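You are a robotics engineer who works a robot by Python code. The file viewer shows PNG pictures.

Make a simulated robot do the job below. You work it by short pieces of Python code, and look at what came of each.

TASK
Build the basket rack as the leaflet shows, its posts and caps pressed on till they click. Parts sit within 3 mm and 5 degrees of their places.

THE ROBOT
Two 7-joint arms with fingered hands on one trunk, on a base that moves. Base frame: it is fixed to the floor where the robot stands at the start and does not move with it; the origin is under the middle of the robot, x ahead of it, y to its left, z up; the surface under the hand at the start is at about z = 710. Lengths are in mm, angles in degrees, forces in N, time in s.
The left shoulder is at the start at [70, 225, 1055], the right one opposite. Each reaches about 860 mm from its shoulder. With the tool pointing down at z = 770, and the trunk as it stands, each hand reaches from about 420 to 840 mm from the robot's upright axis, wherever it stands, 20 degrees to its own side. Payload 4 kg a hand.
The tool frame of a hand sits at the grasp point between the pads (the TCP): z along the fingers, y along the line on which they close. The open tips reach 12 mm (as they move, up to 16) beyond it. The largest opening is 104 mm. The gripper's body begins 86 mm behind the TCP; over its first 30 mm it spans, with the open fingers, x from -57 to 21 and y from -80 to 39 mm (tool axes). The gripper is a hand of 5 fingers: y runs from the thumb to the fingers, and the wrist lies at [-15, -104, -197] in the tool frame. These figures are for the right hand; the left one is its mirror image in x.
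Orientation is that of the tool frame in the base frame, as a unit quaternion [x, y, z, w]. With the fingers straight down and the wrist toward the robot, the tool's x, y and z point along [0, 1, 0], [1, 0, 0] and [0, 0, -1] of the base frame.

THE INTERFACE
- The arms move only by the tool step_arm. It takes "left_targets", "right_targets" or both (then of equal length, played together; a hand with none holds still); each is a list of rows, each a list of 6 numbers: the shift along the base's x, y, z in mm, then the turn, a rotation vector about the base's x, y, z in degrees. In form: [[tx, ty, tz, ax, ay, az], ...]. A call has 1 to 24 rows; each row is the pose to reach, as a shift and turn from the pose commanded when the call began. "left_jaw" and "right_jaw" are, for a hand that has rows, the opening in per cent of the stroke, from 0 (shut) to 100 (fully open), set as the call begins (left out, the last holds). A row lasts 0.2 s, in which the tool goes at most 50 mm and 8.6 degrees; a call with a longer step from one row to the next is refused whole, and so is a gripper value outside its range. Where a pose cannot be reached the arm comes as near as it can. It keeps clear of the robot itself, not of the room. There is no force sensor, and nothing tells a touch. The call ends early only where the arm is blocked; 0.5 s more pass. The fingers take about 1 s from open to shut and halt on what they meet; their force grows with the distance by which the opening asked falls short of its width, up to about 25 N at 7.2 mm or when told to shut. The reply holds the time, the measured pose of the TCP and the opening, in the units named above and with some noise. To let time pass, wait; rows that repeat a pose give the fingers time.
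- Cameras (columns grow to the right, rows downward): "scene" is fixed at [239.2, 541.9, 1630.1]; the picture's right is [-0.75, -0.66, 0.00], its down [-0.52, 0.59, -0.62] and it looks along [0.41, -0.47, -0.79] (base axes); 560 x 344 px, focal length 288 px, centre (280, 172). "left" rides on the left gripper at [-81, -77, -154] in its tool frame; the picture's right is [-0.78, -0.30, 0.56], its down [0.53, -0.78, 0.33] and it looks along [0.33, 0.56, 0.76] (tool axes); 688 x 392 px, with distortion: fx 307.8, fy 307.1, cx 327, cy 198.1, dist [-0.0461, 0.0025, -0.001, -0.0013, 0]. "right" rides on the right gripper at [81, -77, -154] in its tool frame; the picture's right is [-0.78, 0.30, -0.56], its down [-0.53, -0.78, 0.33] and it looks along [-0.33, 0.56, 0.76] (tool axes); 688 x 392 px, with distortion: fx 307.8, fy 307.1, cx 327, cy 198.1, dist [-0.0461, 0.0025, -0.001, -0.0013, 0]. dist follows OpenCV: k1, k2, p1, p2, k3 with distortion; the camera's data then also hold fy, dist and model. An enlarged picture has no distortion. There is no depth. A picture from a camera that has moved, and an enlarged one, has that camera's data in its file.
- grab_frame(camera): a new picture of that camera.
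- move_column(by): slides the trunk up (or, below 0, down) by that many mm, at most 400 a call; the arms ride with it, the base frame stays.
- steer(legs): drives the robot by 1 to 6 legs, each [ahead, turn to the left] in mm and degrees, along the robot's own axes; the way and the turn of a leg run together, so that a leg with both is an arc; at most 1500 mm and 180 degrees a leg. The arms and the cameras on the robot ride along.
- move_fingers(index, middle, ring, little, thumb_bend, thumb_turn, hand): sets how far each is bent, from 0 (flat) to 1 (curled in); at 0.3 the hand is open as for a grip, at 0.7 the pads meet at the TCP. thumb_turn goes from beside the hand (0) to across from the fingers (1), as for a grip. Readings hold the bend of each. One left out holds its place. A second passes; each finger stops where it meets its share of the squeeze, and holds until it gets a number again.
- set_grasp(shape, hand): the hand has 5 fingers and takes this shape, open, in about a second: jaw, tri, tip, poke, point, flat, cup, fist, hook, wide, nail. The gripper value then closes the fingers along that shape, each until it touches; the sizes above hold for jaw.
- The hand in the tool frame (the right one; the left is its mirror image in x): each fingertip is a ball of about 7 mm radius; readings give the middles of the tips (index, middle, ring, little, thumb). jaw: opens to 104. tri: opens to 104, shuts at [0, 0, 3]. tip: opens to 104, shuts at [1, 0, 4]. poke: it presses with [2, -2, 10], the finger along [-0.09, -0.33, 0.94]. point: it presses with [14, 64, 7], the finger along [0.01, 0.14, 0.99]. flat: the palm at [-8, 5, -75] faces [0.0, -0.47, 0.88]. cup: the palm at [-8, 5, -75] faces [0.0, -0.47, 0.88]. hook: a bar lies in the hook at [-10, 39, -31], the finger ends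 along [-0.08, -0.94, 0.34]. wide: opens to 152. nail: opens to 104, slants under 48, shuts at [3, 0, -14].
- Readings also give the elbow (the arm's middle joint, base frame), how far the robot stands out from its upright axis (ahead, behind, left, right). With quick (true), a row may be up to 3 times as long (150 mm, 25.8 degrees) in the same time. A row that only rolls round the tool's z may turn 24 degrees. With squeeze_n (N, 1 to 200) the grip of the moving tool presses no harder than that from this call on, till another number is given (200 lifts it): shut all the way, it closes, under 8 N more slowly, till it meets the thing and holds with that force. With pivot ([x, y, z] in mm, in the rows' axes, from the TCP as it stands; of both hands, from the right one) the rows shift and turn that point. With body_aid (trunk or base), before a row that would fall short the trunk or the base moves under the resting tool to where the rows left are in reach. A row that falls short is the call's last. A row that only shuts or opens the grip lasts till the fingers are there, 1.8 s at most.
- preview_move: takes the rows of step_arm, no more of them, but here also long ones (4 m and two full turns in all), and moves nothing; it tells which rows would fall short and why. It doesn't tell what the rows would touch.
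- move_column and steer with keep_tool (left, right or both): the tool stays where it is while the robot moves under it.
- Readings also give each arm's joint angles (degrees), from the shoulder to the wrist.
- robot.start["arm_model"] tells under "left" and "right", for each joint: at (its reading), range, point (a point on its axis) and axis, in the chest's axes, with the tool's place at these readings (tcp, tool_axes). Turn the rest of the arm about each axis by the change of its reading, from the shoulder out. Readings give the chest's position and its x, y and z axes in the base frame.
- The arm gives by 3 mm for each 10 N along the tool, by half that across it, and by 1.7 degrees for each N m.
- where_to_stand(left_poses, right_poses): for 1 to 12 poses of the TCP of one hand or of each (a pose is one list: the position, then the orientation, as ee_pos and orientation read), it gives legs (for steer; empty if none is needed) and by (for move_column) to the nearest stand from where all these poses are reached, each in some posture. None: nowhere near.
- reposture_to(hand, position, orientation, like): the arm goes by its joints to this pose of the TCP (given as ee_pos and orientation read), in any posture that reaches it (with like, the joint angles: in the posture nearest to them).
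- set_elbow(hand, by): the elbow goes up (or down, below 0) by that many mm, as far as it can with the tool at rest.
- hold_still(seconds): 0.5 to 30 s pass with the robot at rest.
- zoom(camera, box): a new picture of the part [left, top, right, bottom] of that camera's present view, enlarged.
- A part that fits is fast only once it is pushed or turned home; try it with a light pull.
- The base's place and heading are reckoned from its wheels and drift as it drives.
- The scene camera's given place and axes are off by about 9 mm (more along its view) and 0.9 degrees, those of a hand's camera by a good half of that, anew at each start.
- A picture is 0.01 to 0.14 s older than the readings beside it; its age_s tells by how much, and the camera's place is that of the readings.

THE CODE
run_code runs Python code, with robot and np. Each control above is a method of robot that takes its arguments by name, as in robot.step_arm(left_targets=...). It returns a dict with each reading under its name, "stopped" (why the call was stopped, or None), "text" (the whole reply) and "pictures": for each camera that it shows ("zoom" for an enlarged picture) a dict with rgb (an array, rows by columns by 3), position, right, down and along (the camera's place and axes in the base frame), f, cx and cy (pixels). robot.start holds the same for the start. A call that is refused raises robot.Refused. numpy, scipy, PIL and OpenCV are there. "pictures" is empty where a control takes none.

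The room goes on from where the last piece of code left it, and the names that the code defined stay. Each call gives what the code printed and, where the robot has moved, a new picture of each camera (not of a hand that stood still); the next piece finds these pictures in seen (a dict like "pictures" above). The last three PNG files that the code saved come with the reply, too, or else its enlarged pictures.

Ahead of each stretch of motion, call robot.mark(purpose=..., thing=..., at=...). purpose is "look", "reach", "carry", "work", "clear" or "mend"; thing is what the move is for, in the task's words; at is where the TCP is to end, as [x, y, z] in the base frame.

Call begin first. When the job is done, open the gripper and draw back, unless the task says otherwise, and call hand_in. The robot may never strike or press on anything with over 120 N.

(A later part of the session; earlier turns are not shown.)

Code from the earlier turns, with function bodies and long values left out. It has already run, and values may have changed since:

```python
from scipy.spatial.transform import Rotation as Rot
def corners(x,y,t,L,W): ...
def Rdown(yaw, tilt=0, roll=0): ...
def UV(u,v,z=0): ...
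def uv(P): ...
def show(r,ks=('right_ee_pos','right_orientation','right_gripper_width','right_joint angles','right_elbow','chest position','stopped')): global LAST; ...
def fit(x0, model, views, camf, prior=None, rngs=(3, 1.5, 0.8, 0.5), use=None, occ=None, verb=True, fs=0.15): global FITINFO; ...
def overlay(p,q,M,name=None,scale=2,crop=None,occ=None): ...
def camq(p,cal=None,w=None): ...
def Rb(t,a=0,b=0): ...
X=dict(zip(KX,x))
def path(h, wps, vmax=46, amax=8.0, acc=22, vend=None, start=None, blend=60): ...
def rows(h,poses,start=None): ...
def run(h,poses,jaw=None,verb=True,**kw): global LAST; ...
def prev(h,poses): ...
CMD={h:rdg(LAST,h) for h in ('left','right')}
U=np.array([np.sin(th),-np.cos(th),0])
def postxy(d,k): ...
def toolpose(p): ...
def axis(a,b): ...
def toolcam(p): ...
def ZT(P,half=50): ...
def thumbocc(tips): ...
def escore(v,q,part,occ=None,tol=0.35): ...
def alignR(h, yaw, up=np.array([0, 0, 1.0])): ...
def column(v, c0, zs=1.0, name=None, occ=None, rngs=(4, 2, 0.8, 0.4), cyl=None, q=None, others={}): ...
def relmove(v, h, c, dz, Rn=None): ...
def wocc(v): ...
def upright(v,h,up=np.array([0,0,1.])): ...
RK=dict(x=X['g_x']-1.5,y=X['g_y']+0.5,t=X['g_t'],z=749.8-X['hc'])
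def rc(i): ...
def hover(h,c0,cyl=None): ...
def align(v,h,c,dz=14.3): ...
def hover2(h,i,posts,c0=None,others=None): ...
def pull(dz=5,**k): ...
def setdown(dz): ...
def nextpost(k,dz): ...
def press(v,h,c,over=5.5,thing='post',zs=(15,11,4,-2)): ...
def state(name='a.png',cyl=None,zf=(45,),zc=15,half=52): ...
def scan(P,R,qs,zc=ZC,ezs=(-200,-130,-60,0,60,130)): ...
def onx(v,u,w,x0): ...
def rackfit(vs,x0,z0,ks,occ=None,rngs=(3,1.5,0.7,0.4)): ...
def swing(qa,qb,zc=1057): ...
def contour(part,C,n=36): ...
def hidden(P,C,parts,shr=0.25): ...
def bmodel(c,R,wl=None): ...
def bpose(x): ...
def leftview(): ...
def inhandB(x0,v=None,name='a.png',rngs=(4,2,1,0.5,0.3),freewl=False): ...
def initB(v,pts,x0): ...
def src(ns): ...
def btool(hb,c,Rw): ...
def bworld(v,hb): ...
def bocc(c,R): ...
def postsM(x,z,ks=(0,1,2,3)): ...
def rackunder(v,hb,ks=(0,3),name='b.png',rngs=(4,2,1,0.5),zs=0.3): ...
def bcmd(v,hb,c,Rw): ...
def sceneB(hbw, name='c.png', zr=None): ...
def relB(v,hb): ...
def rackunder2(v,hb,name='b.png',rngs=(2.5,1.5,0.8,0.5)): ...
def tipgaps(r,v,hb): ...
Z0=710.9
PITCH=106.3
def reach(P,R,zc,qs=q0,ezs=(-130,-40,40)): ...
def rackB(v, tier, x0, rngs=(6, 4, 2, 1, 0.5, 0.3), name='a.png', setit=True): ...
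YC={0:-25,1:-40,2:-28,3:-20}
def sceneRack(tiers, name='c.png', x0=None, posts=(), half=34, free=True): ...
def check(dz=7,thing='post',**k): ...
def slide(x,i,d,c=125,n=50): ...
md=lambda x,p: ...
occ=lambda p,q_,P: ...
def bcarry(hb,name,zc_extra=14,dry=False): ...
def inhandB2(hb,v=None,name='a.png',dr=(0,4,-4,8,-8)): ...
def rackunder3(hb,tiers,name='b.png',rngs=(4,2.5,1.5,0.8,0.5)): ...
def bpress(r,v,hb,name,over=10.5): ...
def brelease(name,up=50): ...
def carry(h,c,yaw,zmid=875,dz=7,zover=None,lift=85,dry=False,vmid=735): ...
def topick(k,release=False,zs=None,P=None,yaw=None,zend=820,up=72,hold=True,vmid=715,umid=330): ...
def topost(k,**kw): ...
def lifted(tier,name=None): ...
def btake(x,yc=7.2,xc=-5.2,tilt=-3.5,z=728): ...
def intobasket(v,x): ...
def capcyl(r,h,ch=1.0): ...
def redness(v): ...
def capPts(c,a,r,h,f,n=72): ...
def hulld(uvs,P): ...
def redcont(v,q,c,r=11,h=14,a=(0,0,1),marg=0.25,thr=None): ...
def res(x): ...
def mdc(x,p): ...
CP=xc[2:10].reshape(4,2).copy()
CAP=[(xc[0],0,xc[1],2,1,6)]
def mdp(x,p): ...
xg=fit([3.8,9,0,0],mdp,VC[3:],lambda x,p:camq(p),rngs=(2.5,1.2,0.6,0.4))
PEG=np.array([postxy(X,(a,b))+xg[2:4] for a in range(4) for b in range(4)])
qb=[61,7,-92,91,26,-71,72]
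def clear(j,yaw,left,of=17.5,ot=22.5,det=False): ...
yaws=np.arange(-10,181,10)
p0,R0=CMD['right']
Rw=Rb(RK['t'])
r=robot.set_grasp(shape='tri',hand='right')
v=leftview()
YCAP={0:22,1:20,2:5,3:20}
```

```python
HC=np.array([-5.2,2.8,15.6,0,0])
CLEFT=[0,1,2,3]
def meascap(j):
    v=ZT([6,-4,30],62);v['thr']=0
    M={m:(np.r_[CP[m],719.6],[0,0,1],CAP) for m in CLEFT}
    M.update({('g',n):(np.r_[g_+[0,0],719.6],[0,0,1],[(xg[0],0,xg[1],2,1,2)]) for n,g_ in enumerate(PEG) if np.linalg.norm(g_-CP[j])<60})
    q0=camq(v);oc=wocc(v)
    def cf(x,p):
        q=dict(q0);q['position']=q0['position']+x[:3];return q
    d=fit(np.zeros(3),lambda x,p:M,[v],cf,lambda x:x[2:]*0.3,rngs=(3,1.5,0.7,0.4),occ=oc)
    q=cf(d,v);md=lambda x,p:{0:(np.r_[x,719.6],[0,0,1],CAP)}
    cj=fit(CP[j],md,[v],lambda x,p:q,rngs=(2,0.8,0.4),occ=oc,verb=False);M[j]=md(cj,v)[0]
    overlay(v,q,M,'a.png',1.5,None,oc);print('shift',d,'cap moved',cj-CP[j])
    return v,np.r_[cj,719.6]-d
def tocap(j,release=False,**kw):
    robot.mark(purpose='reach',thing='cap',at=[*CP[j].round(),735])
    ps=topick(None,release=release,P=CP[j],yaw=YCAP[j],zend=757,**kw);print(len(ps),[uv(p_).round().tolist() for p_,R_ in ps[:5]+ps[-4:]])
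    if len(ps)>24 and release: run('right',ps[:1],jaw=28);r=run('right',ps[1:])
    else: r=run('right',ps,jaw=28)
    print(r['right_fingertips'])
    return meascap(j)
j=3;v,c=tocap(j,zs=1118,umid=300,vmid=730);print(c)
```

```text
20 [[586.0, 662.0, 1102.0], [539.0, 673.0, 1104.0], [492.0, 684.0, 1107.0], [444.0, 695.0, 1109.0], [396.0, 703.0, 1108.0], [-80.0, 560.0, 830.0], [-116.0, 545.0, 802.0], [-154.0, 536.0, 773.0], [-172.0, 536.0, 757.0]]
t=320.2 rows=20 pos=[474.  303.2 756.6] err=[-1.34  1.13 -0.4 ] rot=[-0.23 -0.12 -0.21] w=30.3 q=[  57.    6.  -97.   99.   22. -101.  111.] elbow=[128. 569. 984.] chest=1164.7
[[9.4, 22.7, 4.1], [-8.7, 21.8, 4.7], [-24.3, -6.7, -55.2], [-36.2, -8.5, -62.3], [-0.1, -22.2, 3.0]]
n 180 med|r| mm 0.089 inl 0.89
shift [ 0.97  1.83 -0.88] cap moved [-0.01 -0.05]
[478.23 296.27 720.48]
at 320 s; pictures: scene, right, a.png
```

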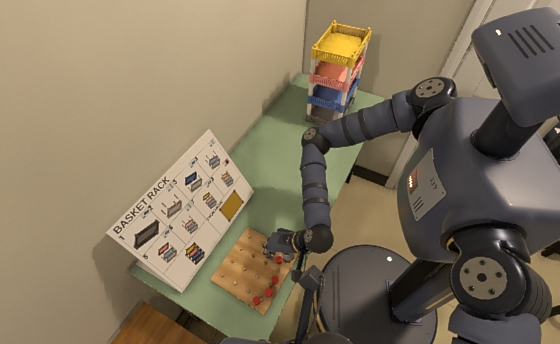

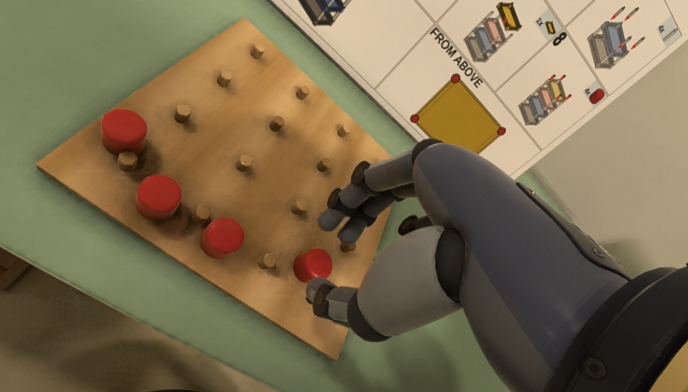

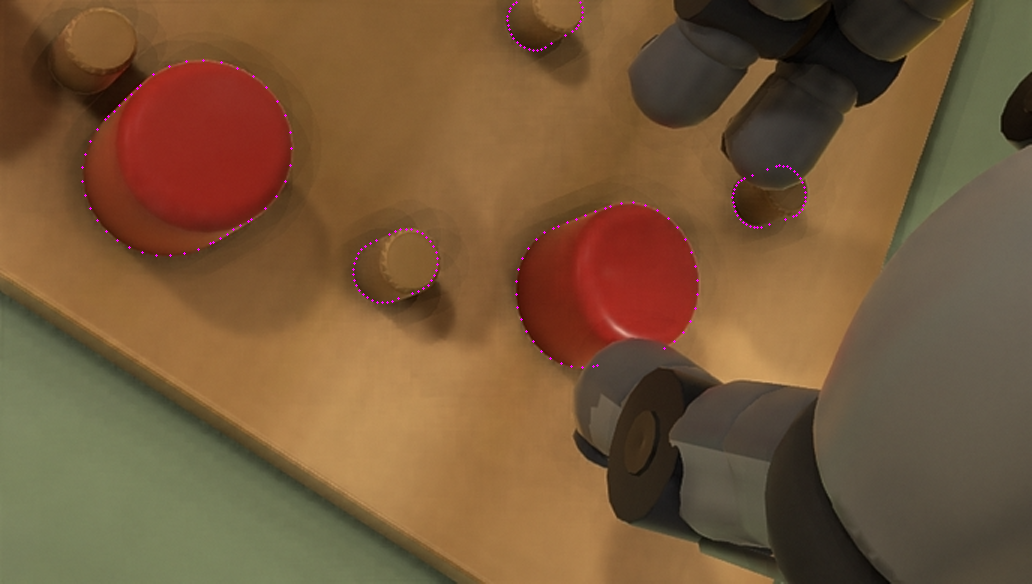

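```python
HC=np.array([-4.6,2.8,14.2,0,0])
def pickcap(v,c,j,nums=(0.652,0.652,0.642)):
    robot.mark(purpose='reach',thing='cap',at=(c+[0,0,14]).round().tolist())
    pn,Rn=relmove(v,HC,c,0,upright(v,HC));dz=CMD['right'][0][2]-pn[2]
    run('right',[(pn+[0,0,z],Rn) for z in (dz-7,5,0)])
    r=robot.move_fingers(index=nums[0],middle=nums[1],thumb_bend=nums[2],hand='right');show(r,('time_s','right_fingertips','right_bend','right_gripper_width'))
    CLEFT.remove(j)
def tipocc():
    T=np.array(LAST['right_fingertips'])+[-2.9,1.2,-1.0];o1=thumbocc(T)
    def occ(p,q,P):
        o=o1(p,q,P);pp=P-q['position'];dist=np.linalg.norm(pp,axis=1);pp=pp/dist[:,None]
        for t in T[:2]:
            c_=t-q['position'];o|=(np.linalg.norm(np.cross(pp,c_),axis=1)<7.6)&(pp@c_<dist)
        return o
    return occ
def capinhand(x0,name='a.png',zs=1.0,ts=3.0,v=None,half=30):
    v=v or ZT([-3,3,10],half);v['thr']=0;q=toolcam(v);x0=np.array(x0,float);occ=tipocc()
    md=lambda x,p:{0:(x[:3],-axis(-x[3],-x[4]),CAP)};best=[]
    for dx,dy in ((0,0),(2,0),(-2,0),(0,2),(0,-2)):
        try: xx=fit(x0+[dx,dy,0,0,0],md,[v],lambda x,p:q,lambda x:np.r_[(x[2]-x0[2])/zs*0.3,(x[3:]-x0[3:])/ts*0.3],rngs=(2,1,0.5,0.3),occ=occ,verb=False)
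        except ValueError: continue
        best.append((escore(v,q,md(xx,v)[0],occ),xx))
    best.sort(key=lambda b:-b[0]);xx=best[0][1];print('cap in hand',[(round(s,2),b) for s,b in best[:2]])
    if name: overlay(v,q,md(xx,v),name,1.5,None,occ)
    return v,xx
pickcap(v,c,j)
v,hc=capinhand(HC);p,R=toolpose(v);print(p+R@hc[:3],c)
```

```text
t=321.2 rows=3 pos=[476.7 300.4 735.2] err=[1.64 0.54 0.1 ] rot=[-0.24 -0.14 -0.21] w=30.3 q=[ 56.   6. -98.  97.  20. -99. 112.] elbow=[134. 565. 974.] chest=1164.7
{'time_s': 322.4, 'right_fingertips': [[4.5, 14.1, 4.1], [-10.6, 12.7, 3.7], [-24.3, -6.7, -55.2], [-36.2, -8.5, -62.3], [0.1, -16.4, 2.9]], 'right_bend': [0.64, 0.65, 0.95, 0.96, 0.64, 1.0], 'right_gripper_width': 15.8}
cap in hand [(1.0, array([-4.84,  0.79, 14.1 ,  0.26, -0.19])), (1.0, array([-4.88,  0.83, 14.22,  0.23, -0.07]))]
[478.64 295.34 720.96] [478.23 296.27 720.48]
at 322 s; pictures: scene, right, a.png
```

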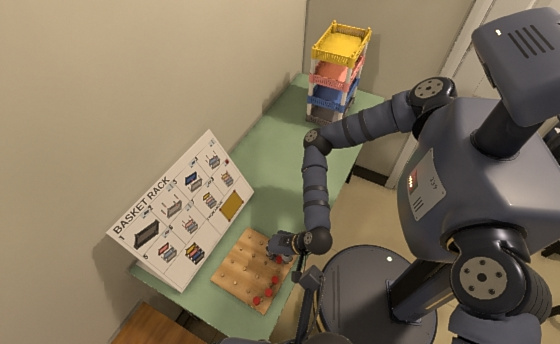

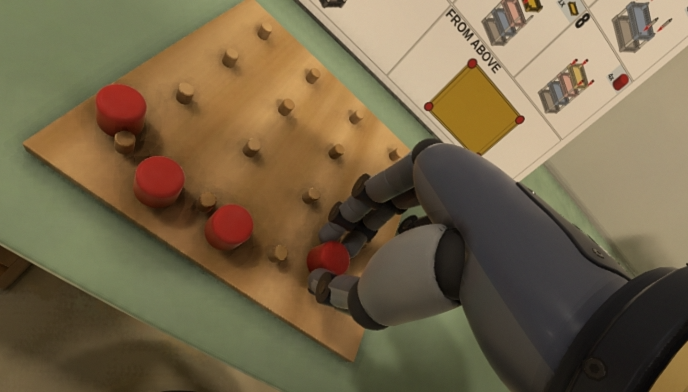

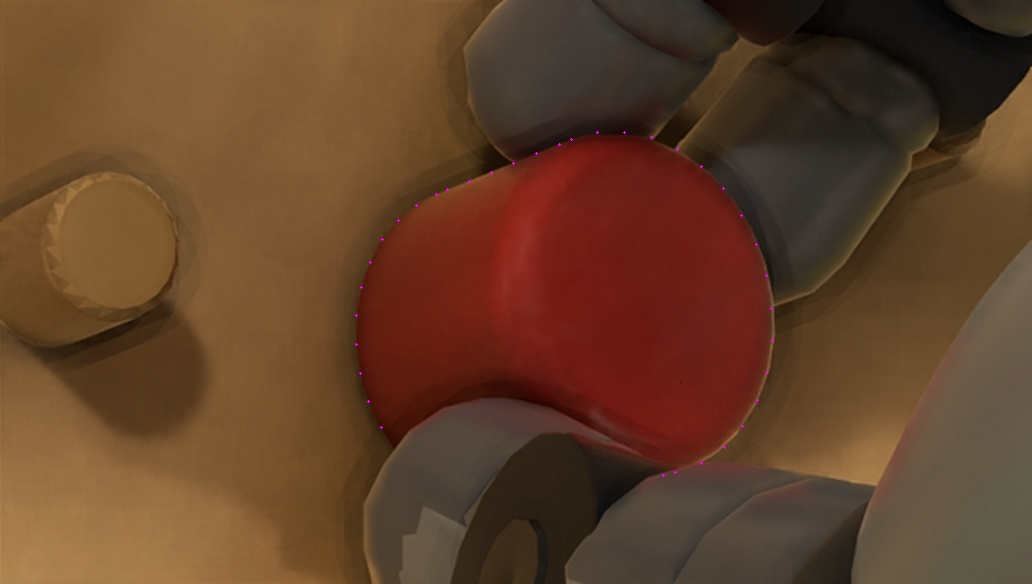

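```python
def carrycap(hc,i,zmid=1110,dz=8,zover=22):
    c=rc(i);R=alignR(hc,YC[i]);tgt=c+[0,0,X['hg']+dz]-R@hc[:3];p0,R0=CMD['right']
    wps=[(p0+[0,0,45],R0,20),(UV(210,745,zmid),None,200),(tgt-U*30+[0,0,zover],None,40),(tgt,R)]
    ps=path('right',wps,vmax=49.5,acc=22,vend=16)
    if len(ps)>24: ps=path('right',wps,vmax=49.8,acc=28,vend=30)
    print(len(ps),[uv(p_).round().tolist() for p_,R_ in ps])
    rr=rows('right',ps[1::2]+[(tgt+[0,0,-25],R)]);t=robot.preview_move(right_targets=rr)['text']
    print(t[:200])
    if 'every row is in reach' not in t: return None
    robot.mark(purpose='carry',thing='cap',at=tgt.round().tolist())
    r=run('right',ps);print(r['right_fingertips']);return r
def hovercap(hc,i,c0=None):
    v=ZT([-3,3,25],36);v['thr']=0
    v,h=capinhand(hc,v=v,name=None)
    p,R=toolpose(v);part=(p+R@h[:3],R@(-axis(-h[3],-h[4])),CAP);ot=tipocc();qt=toolcam(v);oc=lambda p_,q_,P:ot(p_,qt,(P-p)@R)
    cyl=[(X['rc'],-X['hc'],0,1,1,6),(X['rg'],0,X['hg']-X['ch'],2,1,2)]
    c=column(v,rc(i) if c0 is None else c0,name='a.png',occ=oc,others={1:part},rngs=(3,1.5,0.8,0.4),cyl=cyl)
    print('foot-col',part[0]-c,'axis',part[1],'col-expected',c-rc(i));return v,h,c
i=2;r=carrycap(hc,i)
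if r: v,h,c1=hovercap(hc,i)
```

```text
24 [[-170.0, 535.0, 756.0], [-155.0, 544.0, 793.0], [-122.0, 562.0, 822.0], [-88.0, 581.0, 851.0], [-55.0, 599.0, 880.0], [-22.0, 617.0, 909.0], [12.0, 636.0, 938.0], [45.0, 654.0, 967.0], [79.0, 673.0, 996.0], [114.0, 690.0, 1023.0], [153.0, 705.0, 1048.0], [194.0, 719.0, 1068.0], [237.0, 730.0, 1086.0], [282.0, 739.0, 1099.0], [329.0, 746.0, 1109.0], [376.0, 750.0, 1115.0], [424.0, 752.0, 1117.0], [472.0, 754.0, 1119.0], [520.0, 756.0, 1121.0], [567.0, 757.0, 1122.0], [615.0, 759.0, 1124.0], [663.0, 761.0, 1124.0], [698.0, 761.0, 1113.0], [711.0, 761.0, 1104.0]]
every row is in reach
right fingertips at the last pose, as now bent (base frame): [[931.0, -498.0, 1075.0], [922.0, -512.0, 1075.0], [898.0, -515.0, 1134.0], [892.0, -525.0, 1141.0], [901.0, -488.0, 
t=327.8 rows=24 pos=[ 917.  -498.3 1105. ] err=[ 0.98 -2.17  0.94] rot=[0.03 0.03 0.16] w=14.8 q=[ 99.  96. -66.  57.  58. -82.  19.] elbow=[ 531.  420. 1169.] chest=1164.6
[[4.7, 11.7, 3.5], [-10.4, 13.1, 3.2], [-24.3, -6.7, -55.2], [-36.2, -8.5, -62.3], [-1.0, -16.7, 2.2]]
cap in hand [(1.0, array([-6.08, -0.62, 12.41,  1.99,  2.85])), (1.0, array([-6.06, -0.65, 12.36,  2.02,  2.86]))]
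column [(0.68, array([ 912.21, -500.27, 1070.18])), (0.67, array([ 912.2 , -500.25, 1070.22]))]
foot-col [ 0.27 -1.48 22.09] axis [0.06 0.   1.  ] col-expected [-2.22  0.43  0.54]
at 328 s; pictures: scene, right, a.png
```

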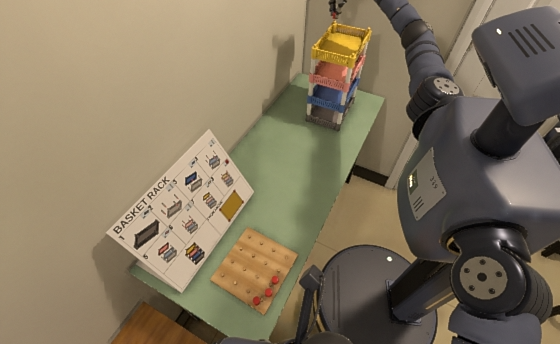

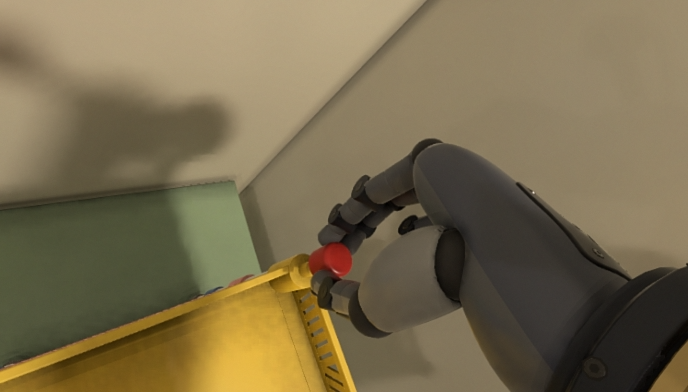

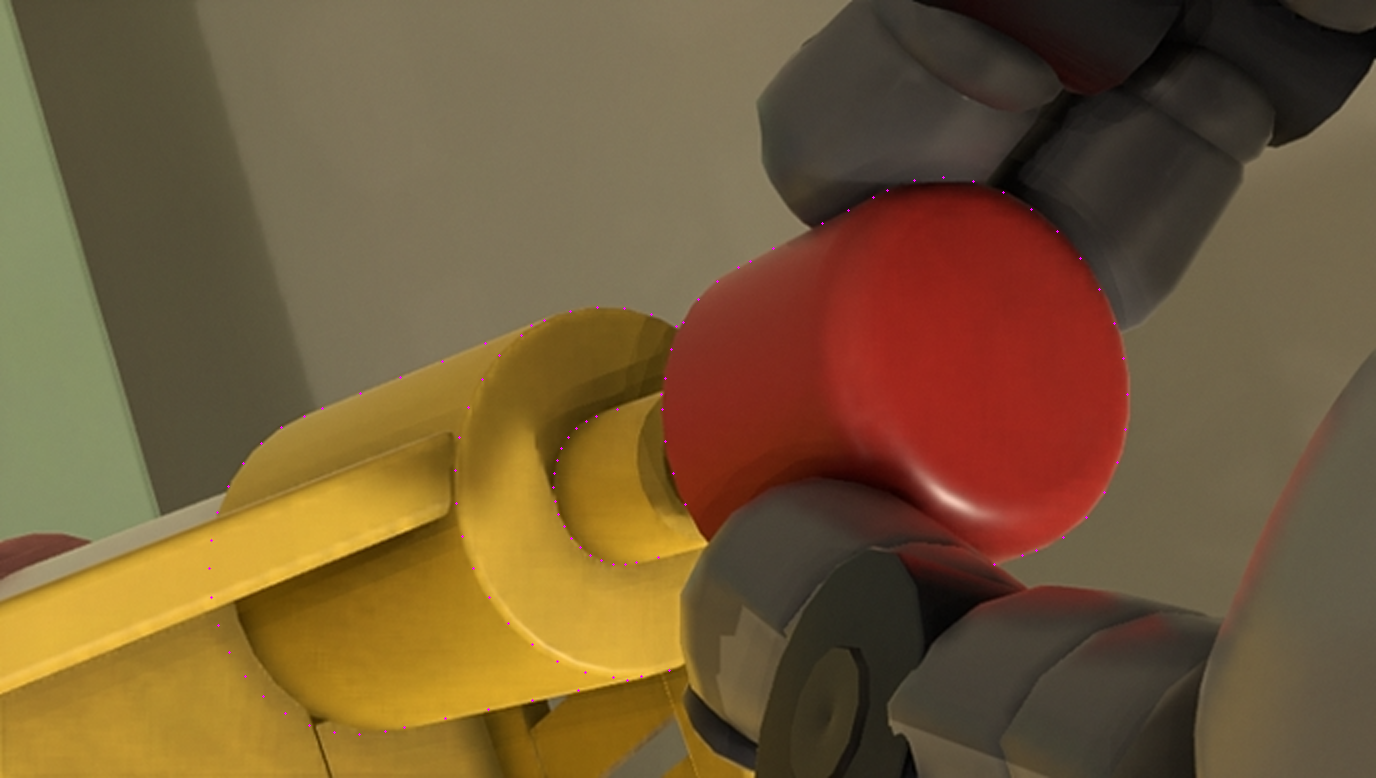

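```python
def capstate(h,name='a.png'):
    v=ZT([-3,2,18],32);v['thr']=0;q=toolcam(v)
    v,h2=capinhand(h,v=v,name=None,zs=2.5);occ=tipocc();part=(h2[:3],-axis(-h2[3],-h2[4]),CAP)
    p,R=toolpose(v);up=R.T@[0,0,1.];col=[(X['rc'],-X['hc'],0,1,0,3)];best=[]
    md=lambda x,p:{0:part,1:(h2[:3]-up*x[0]+[x[1],x[2],0],up,col)}
    o2=lambda p_,q_,P:occ(p_,q_,P)|hidden(P,q_['position'],[part])
    for g in (0.6,2.5,5,8,12.5):
        try: xx=fit([g,0,0],md,[v],lambda x,p:q,lambda x:x[1:]*3,rngs=(1,0.6,0.4),occ=occ,verb=False,use=lambda p,k:k==1)
        except ValueError: continue
        best.append((escore(v,q,md(xx,v)[1],o2),xx))
    best.sort(key=lambda b:-b[0]);xx=best[0][1]
    print('gap',xx,'score',round(best[0][0],2),'foot',p+R@h2[:3],'axis',R@part[1]);overlay(v,q,md(xx,v),name,1.5,None,occ)
    return v,h2,xx[0]
press(v,h,c1,over=5,thing='cap',zs=(17,14.5,10,4,-1))
v,h2,g=capstate(h)
```

```text
t=329.3 rows=6 pos=[ 914.6 -493.5 1079.7] err=[-0.37  1.18  2.53] rot=[-0.11 -0.32 -0.21] w=13.4 q=[ 97. 101. -72.  64.  62. -74.  26.] elbow=[ 542.  391. 1164.] chest=1161.6
[[4.9, 10.7, 5.1], [-10.4, 13.1, 3.2], [-24.3, -6.7, -55.2], [-36.2, -8.5, -62.3], [-1.3, -16.2, 2.2]]
cap in hand [(0.97, array([-7.  , -0.27,  7.78,  3.  ,  2.36])), (0.6, array([-5.53, -0.77,  8.31, -0.64,  2.06]))]
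gap [0.85 0.05 0.05] score 1.0 foot [ 912.12 -500.06 1072.43] axis [-0.    0.02  1.  ]
at 329 s; pictures: scene, right, a.png
```

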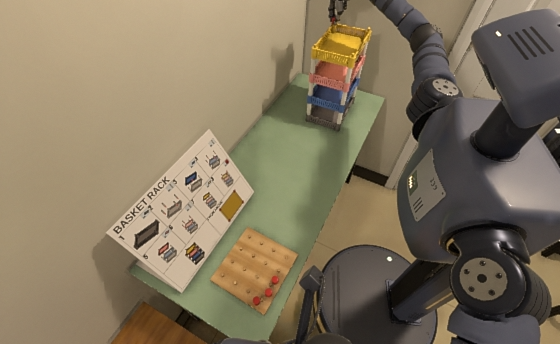

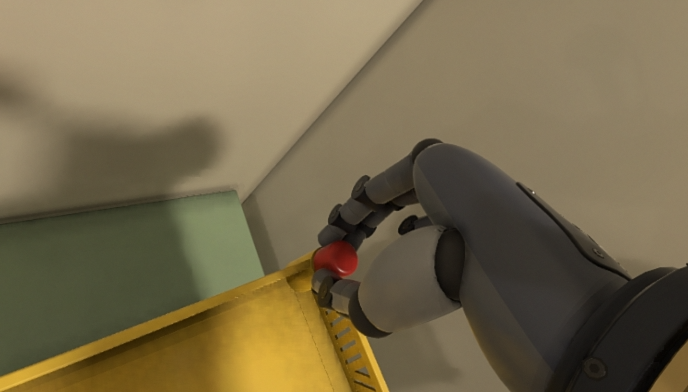

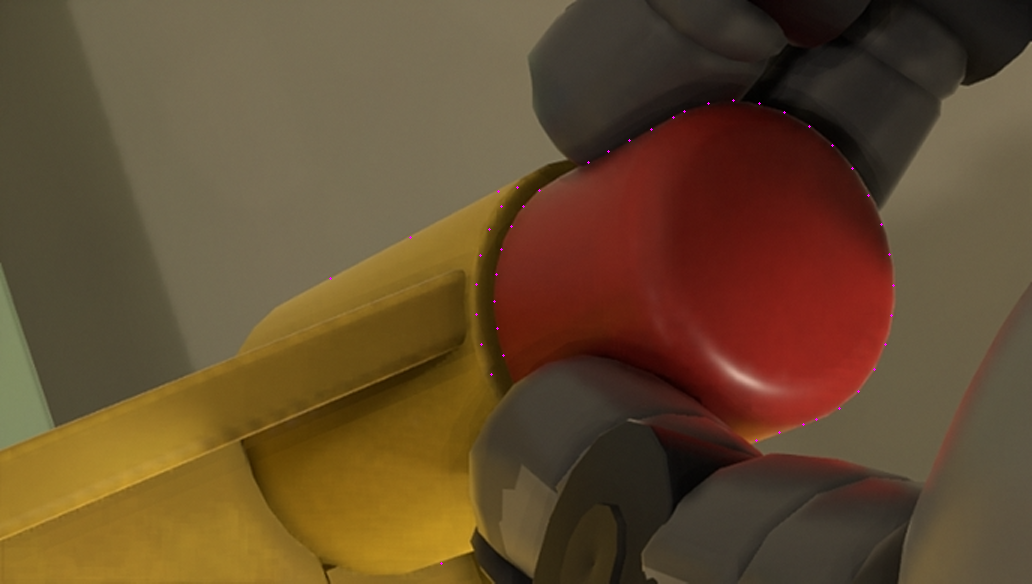

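```python
def capcheck(h,dz=7,name='b.png'):
    p0,R0=CMD['right'];robot.mark(purpose='work',thing='cap',at=(p0+[0,0,dz]).round().tolist())
    r=run('right',[(p0+[0,0,z],R0) for z in (dz/2,dz)]);print(r['right_fingertips'])
    out=capstate(h+[0,0,1,0,0],name);lifted(3);return out
v,h2,g=capcheck(h2)
```

```text
t=330.0 rows=2 pos=[ 915.  -495.7 1083.1] err=[ 0.03 -1.02 -1.07] rot=[-0.09  0.1  -0.36] w=13.4 q=[ 97. 101. -71.  64.  62. -75.  25.] elbow=[ 542.  391. 1165.] chest=1160.5
[[4.9, 10.7, 5.1], [-11.1, 14.4, 3.6], [-24.3, -6.7, -55.2], [-36.2, -8.5, -62.3], [-1.4, -16.8, 2.9]]
cap in hand [(0.97, array([-7.02, -0.53,  8.92,  3.1 ,  2.33])), (0.97, array([-7.03, -0.51,  8.93,  3.06,  2.29]))]
gap [ 3.4  -0.09 -0.08] score 0.96 foot [ 912.44 -501.38 1074.19] axis [0.   0.02 1.  ]
n 508 med|r| mm 0.165 inl 0.75
scene: rack [ 809.97 -420.14   17.03] basket rel [-0.28 -0.4   0.8 ] [ 0.03 -0.02 -0.07]
corner lifts [0.   0.08 0.17 0.09]
at 330 s; pictures: scene, right, b.png
```

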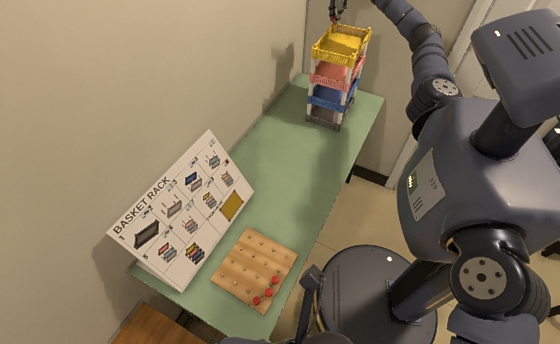

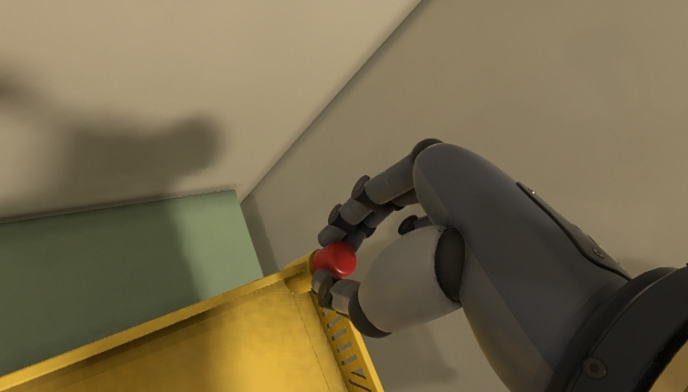

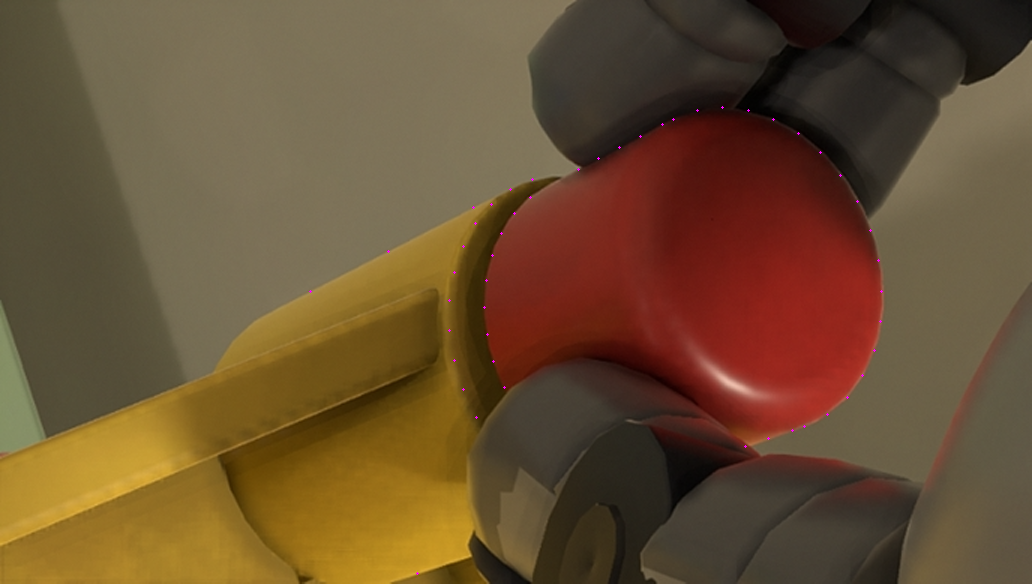

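```python
p,R=toolpose(v);foot=p+R@h2[:3]-[0,0,g-0.8];print(foot)
HC=np.array([-5.0,1.5,15.3,0,0])
robot.mark(purpose='mend',thing='cap',at=(foot+[0,0,15]).round().tolist())
pn,Rn=relmove(v,HC,foot,0,upright(v,HC))
setdown(3)
p0,R0=CMD['right']
r=run('right',[(p0,R0),(pn,Rn)],jaw=28);print(r['right_fingertips'])
vv,hh=capinhand(HC,name='a.png',zs=2)
```

```text
[ 912.44 -501.38 1071.59]
t=330.5 rows=1 pos=[ 915.1 -494.9 1082.2] err=[ 0.13 -0.22  1.03] rot=[-0.13 -0.06 -0.26] w=13.3 q=[ 97. 101. -72.  64.  62. -74.  25.] elbow=[ 545.  390. 1162.] chest=1160.7
t=331.4 rows=2 pos=[ 913.1 -497.  1086.6] err=[ 0.34 -1.56 -1.11] rot=[ 0.07 -0.18 -0.41] w=25.6 q=[ 97.  98. -69.  60.  60. -79.  22.] elbow=[ 540.  406. 1164.] chest=1160.6
[[4.3, 15.1, 4.1], [-10.1, 18.2, 3.7], [-24.3, -6.7, -55.2], [-36.2, -8.5, -62.3], [-1.7, -20.7, 1.8]]
cap in hand [(0.97, array([-5.54,  0.17, 14.15,  1.54, -1.33])), (0.97, array([-5.6 ,  0.25, 14.35,  1.24, -1.12]))]
at 331 s; pictures: scene, right, a.png
```

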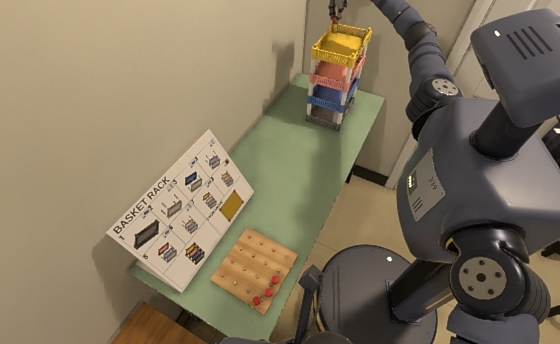

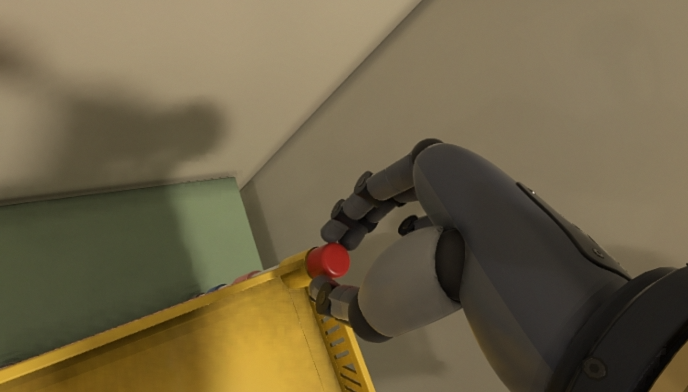

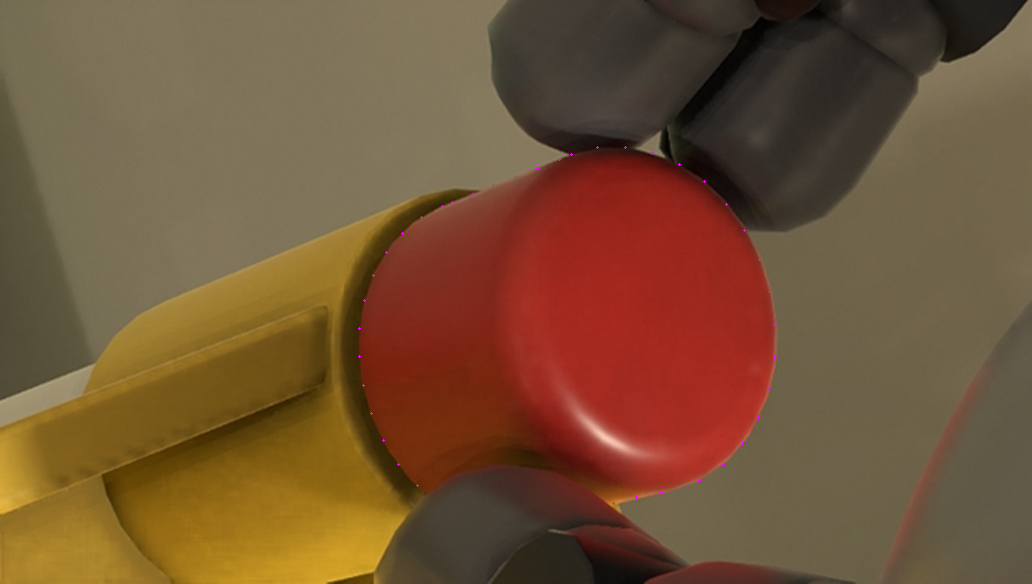

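```python
v_,h_,g0=capstate(hh,name=None)
r=robot.move_fingers(index=0.665,middle=0.665,thumb_bend=0.675,hand='right');show(r,('time_s','right_fingertips','right_bend','right_gripper_width'))
v_,h_,g1=capstate(hh,name=None)
p0,R0=CMD['right']
r=run('right',[(p0+[0,0,z],R0) for z in (6,13,17)]);print(r['right_fingertips'])
v,h,c1=hovercap(h_,2,c0=c1);x0=lifted(3)
```

```text
cap in hand [(0.97, array([-5.53,  0.21, 14.15,  1.69, -1.64])), (0.97, array([-5.53,  0.2 , 14.13,  1.74, -1.61]))]
gap [1.24 0.03 0.04] score 1.0 foot [ 911.29 -501.42 1072.1 ] axis [-0.02  0.04  1.  ]
{'time_s': 332.6, 'right_fingertips': [[5.3, 13.3, 3.8], [-10.5, 12.1, 4.2], [-24.3, -6.7, -55.2], [-36.2, -8.5, -62.3], [1.3, -15.6, 4.3]], 'right_bend': [0.65, 0.66, 0.95, 0.96, 0.68, 1.0], 'right_gripper_width': 14.5}
cap in hand [(0.88, array([-5.08,  1.24, 14.99,  0.81, -3.38])), (0.88, array([-5.07,  1.22, 14.91,  1.17, -3.39]))]
gap [ 1.74 -0.09 -0.09] score 1.0 foot [ 912.18 -501.77 1071.63] axis [-0.05  0.04  1.  ]
t=333.4 rows=3 pos=[ 915.4 -496.3 1104.5] err=[ 2.64 -0.86 -0.21] rot=[-0.03 -0.24 -0.41] w=14.6 q=[ 98.  96. -65.  58.  57. -82.  20.] elbow=[ 536.  416. 1163.] chest=1160.6
[[5.3, 13.3, 3.8], [-10.5, 12.1, 4.2], [-24.3, -6.7, -55.2], [-36.2, -8.5, -62.3], [1.3, -15.6, 4.3]]
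cap in hand [(0.88, array([-5.44,  1.18, 15.06,  1.04, -4.49])), (0.88, array([-5.46,  1.19, 15.11,  1.05, -4.37]))]
column [(0.63, array([ 912.18, -500.8 , 1070.58])), (0.63, array([ 912.17, -500.78, 1070.61]))]
foot-col [ 1.03  0.18 19.02] axis [-0.06  0.05  1.  ] col-expected [-2.25 -0.11  0.94]
n 514 med|r| mm 0.176 inl 0.76
scene: rack [ 809.6  -420.25   16.92] basket rel [-0.53 -0.47  0.84] [-0.    0.01 -0.05]
corner lifts [0.05 0.01 0.   0.03]
at 333 s; pictures: scene, right, a.png
```

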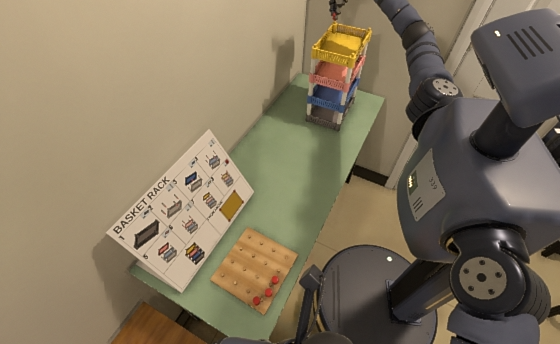

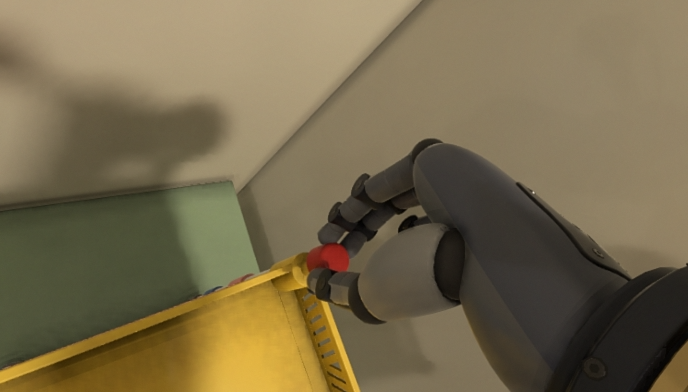

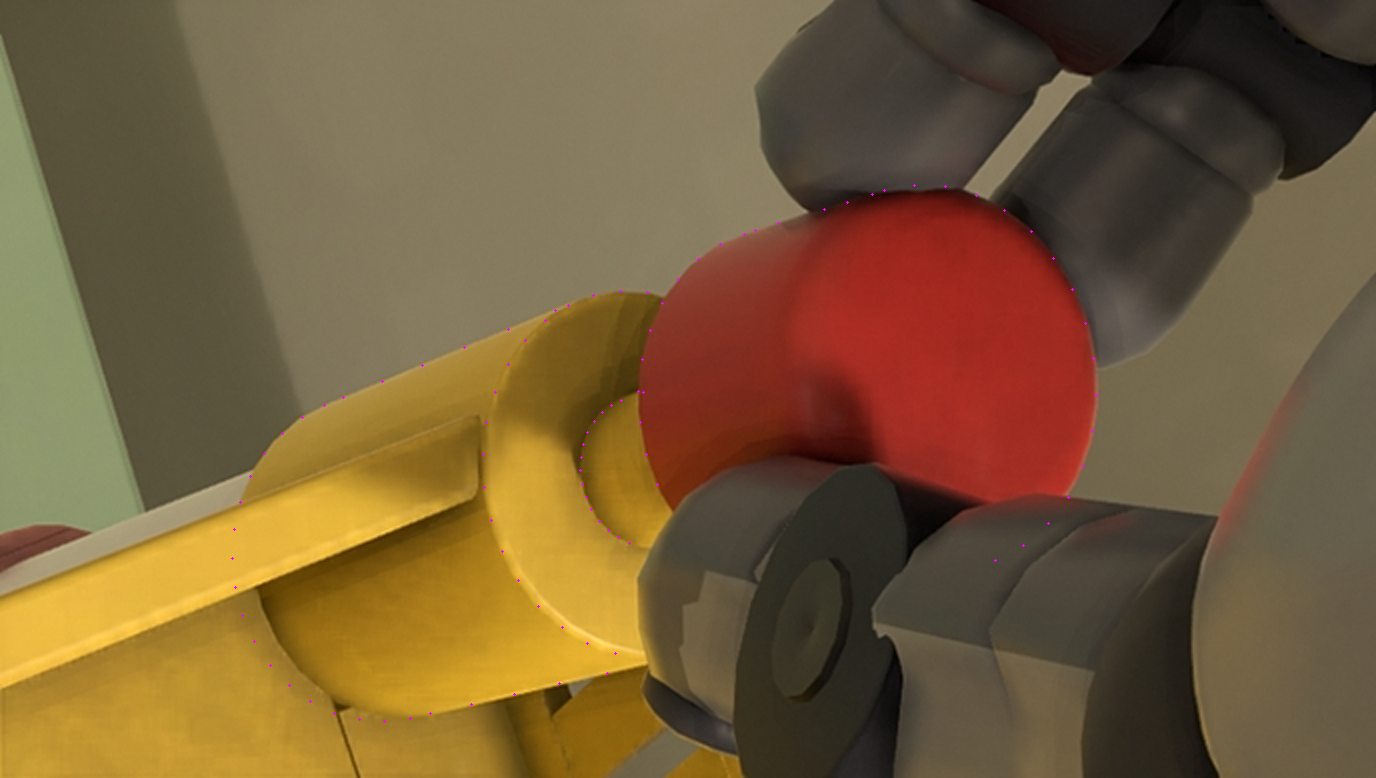

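```python
press(v,h,c1,over=7,thing='cap',zs=(16.5,14.5,10,4,-2))
v,h2,g=capstate(h+[0,0,-2,0,0])
```

```text
t=335.0 rows=6 pos=[ 913.4 -495.8 1084. ] err=[0.69 0.61 5.18] rot=[-0.07 -0.33  0.31] w=13.9 q=[ 96.  94. -65.  53.  61. -82.  18.] elbow=[ 530.  429. 1167.] chest=1162.3
[[4.9, 11.6, 3.6], [-11.6, 11.8, 3.2], [-24.3, -6.7, -55.2], [-36.2, -8.5, -62.3], [0.0, -16.4, 3.3]]
cap in hand [(0.87, array([-3.35, -1.34,  8.89,  0.17, -3.4 ])), (0.85, array([-3.67,  0.25,  9.61,  1.1 , -7.96]))]
gap [-0.61 -0.06 -0.06] score 0.5 foot [ 908.64 -497.94 1075.46] axis [ 0.01 -0.02  1.  ]
at 335 s; pictures: scene, right, a.png
```

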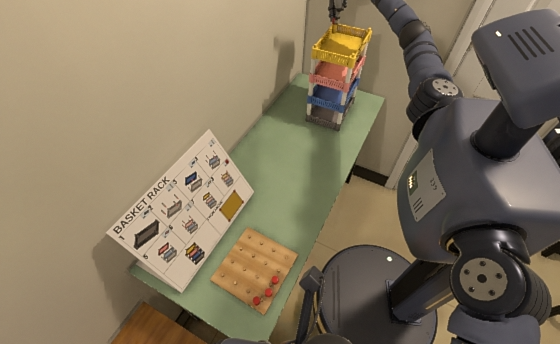

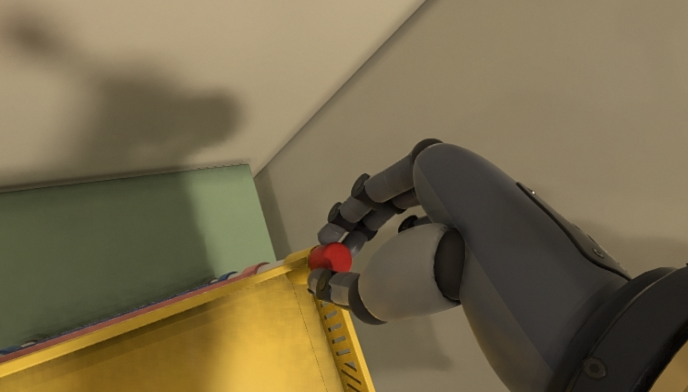

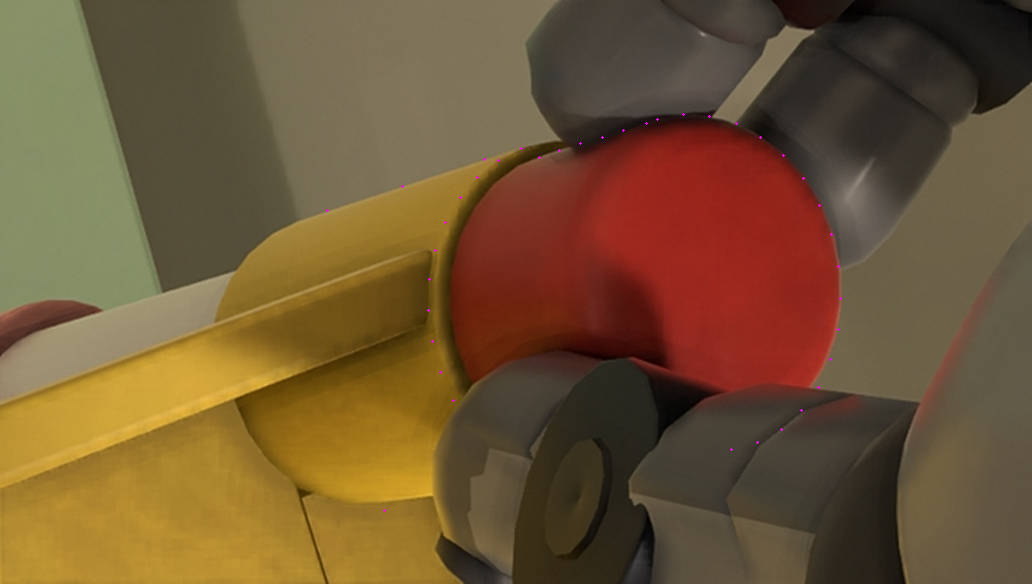

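```python
def capinhand(x0,name='a.png',zs=1.0,ts=3.0,v=None,half=30):
    v=v or ZT([-3,3,10],half);v['thr']=0;q=toolcam(v);x0=np.array(x0,float);occ=tipocc()
    # edges of the cap only: work on a picture of its redness
    a=v['rgb'].astype(float)+6;rr=np.clip((a[...,0]-a[...,1])/(a[...,0]+a[...,1]),0,0.42)/0.42*255
    w={k:b for k,b in v.items() if k not in('rgb','g','dark')};w['rgb']=np.repeat(rr[...,None],3,2).astype(np.uint8)
    md=lambda x,p:{0:(x[:3],-axis(-x[3],-x[4]),CAP)};best=[]
    pri=lambda x:np.r_[(x[2]-x0[2])/zs*0.3,(x[3:]-x0[3:])/ts*0.3]
    for dx,dy in ((0,0),(2,0),(-2,0),(0,2),(0,-2)):
        try:
            xx=fit(x0+[dx,dy,0,0,0],md,[w],lambda x,p:q,pri,rngs=(2.5,1.2,0.6),occ=occ,verb=False);s1=escore(w,q,md(xx,v)[0],occ)
            xx=fit(xx,md,[v],lambda x,p:q,pri,rngs=(0.5,0.3),occ=occ,verb=False)
        except ValueError: continue
        best.append((s1+escore(v,q,md(xx,v)[0],occ),xx))
    best.sort(key=lambda b:-b[0]);xx=best[0][1];print('cap in hand',[(round(s,2),b) for s,b in best[:2]])
    if name: overlay(v,q,md(xx,v),name,1.5,None,occ)
    return v,xx
v,h2,g=capstate(h+[0,0,-2,0,0])
v,h2,g=capcheck(h2,9)
```

```text
cap in hand [(1.73, array([-5.95,  1.36, 12.88,  1.26, -5.43])), (1.71, array([-5.97,  1.36, 12.88,  1.49, -5.33]))]
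gap [-0.27 -0.06 -0.07] score 1.0 foot [ 909.57 -501.29 1071.23] axis [-0.02  0.01  1.  ]
t=336.0 rows=2 pos=[ 912.3 -497.1 1086.7] err=[-0.41 -0.69 -1.12] rot=[-0.16  0.03  0.07] w=13.9 q=[ 96.  94. -64.  52.  60. -83.  17.] elbow=[ 531.  427. 1170.] chest=1161.7
[[4.9, 11.6, 3.6], [-11.6, 11.8, 3.2], [-24.3, -6.7, -55.2], [-36.2, -8.5, -62.3], [0.0, -16.4, 3.3]]
cap in hand [(1.8, array([-5.68,  1.48, 14.5 ,  0.86, -6.5 ])), (1.8, array([-5.69,  1.49, 14.54,  0.85, -6.48]))]
gap [-0.26 -0.02 -0.02] score 1.0 foot [ 910.23 -502.1  1072.53] axis [-0.03  0.02  1.  ]
n 497 med|r| mm 0.258 inl 0.58
scene: rack [ 808.94 -420.44   16.67] basket rel [ 7.41  5.47 -3.35] [1.39 0.15 1.74]
corner lifts [0.48 0.   3.58 4.06]
at 336 s; pictures: scene, a.png, b.png
```

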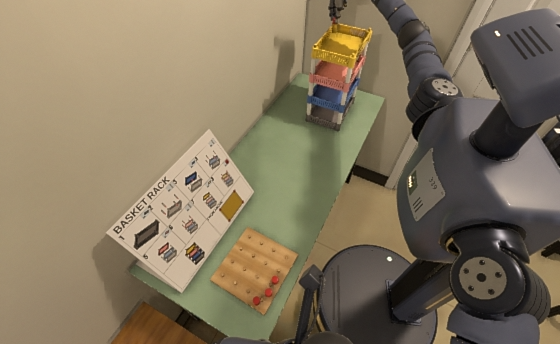

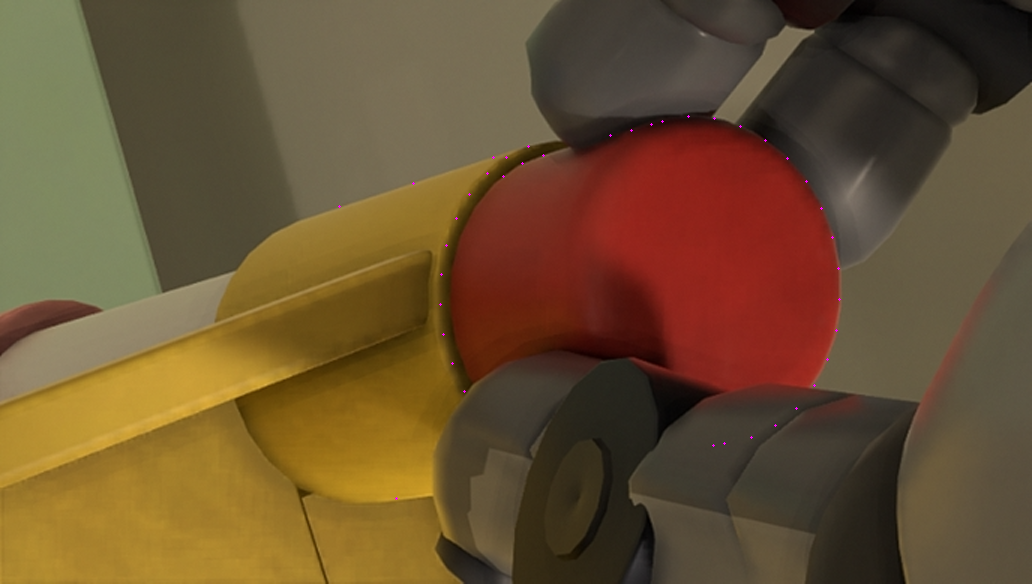

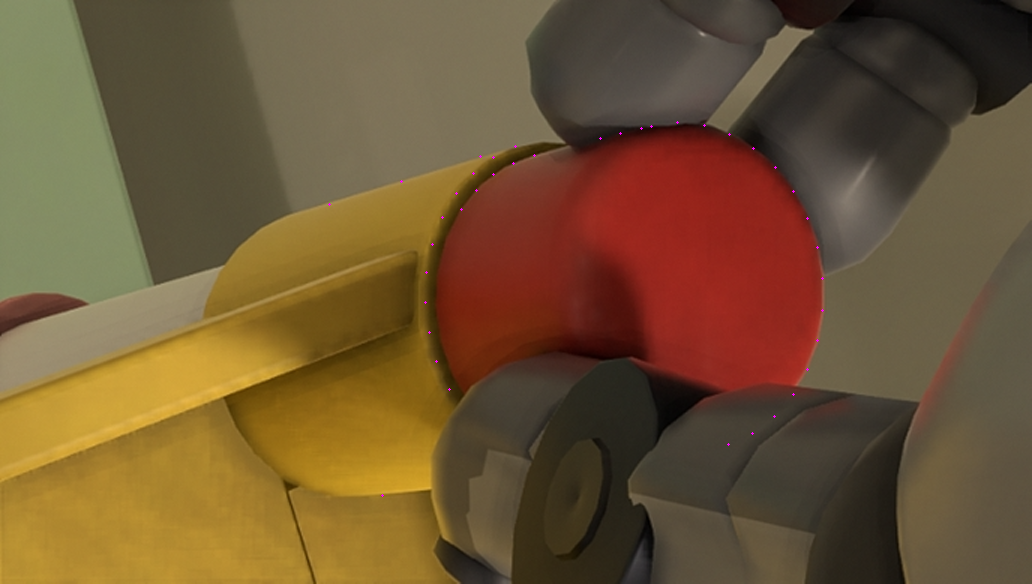

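```python
SX=np.array([809.3,-420.3,16.8])
def lifted(tier,name=None):
    global SX
    keep=dict(RK);RK.update(x=SX[0],y=SX[1],t=SX[2]);zr=Z0+(tier-1)*106.0
    x0=sceneB((np.array([RK['x'],RK['y'],zr+PITCH+0.8]),Rb(RK['t'])),name=name,zr=zr);RK.update(keep)
    R=Rot.from_rotvec(np.radians(x0[6:9])).as_matrix();cs=corners(0,0,RK['t'],X['L'],X['W'])
    dz=np.array([(R@np.r_[c_,0])[2] for c_ in cs]);print('corner lifts',dz-dz.min());SX=x0[:3].copy();return x0
lifted(3)
v,h2,g=capcheck(h2-[0,0,1,0,0],3)
lifted(3,'c.png')
```

```text
n 516 med|r| mm 0.178 inl 0.7
scene: rack [ 808.99 -420.55   16.69] basket rel [-0.79 -0.58  1.64] [ 0.49 -0.05 -0.02]
corner lifts [0.   0.2  1.45 1.25]
t=336.7 rows=2 pos=[ 912.5 -496.5 1090.4] err=[-0.21 -0.09 -0.42] rot=[-0.1  -0.07  0.16] w=14.0 q=[ 97.  94. -64.  52.  59. -84.  17.] elbow=[ 527.  428. 1171.] chest=1161.7
[[4.9, 11.6, 3.6], [-11.6, 11.8, 3.2], [-24.3, -6.7, -55.2], [-36.2, -8.5, -62.3], [0.0, -16.4, 3.3]]
cap in hand [(1.82, array([-5.67,  1.51, 14.53,  0.7 , -7.08])), (1.82, array([-5.66,  1.5 , 14.49,  0.8 , -7.15]))]
gap [-0.23 -0.02 -0.02] score 0.87 foot [ 910.12 -502.54 1075.65] axis [-0.04  0.02  1.  ]
n 524 med|r| mm 0.163 inl 0.74
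scene: rack [ 809.29 -420.79   16.73] basket rel [-0.07  0.03  2.93] [ 1.2  -0.29  0.04]
corner lifts [0.   1.15 4.22 3.07]
n 529 med|r| mm 0.184 inl 0.72
scene: rack [ 809.28 -420.76   16.71] basket rel [-0.08  0.05  3.04] [ 1.25 -0.33  0.06]
corner lifts [0.   1.31 4.5  3.19]
at 337 s; pictures: scene, right, b.png, c.png
```

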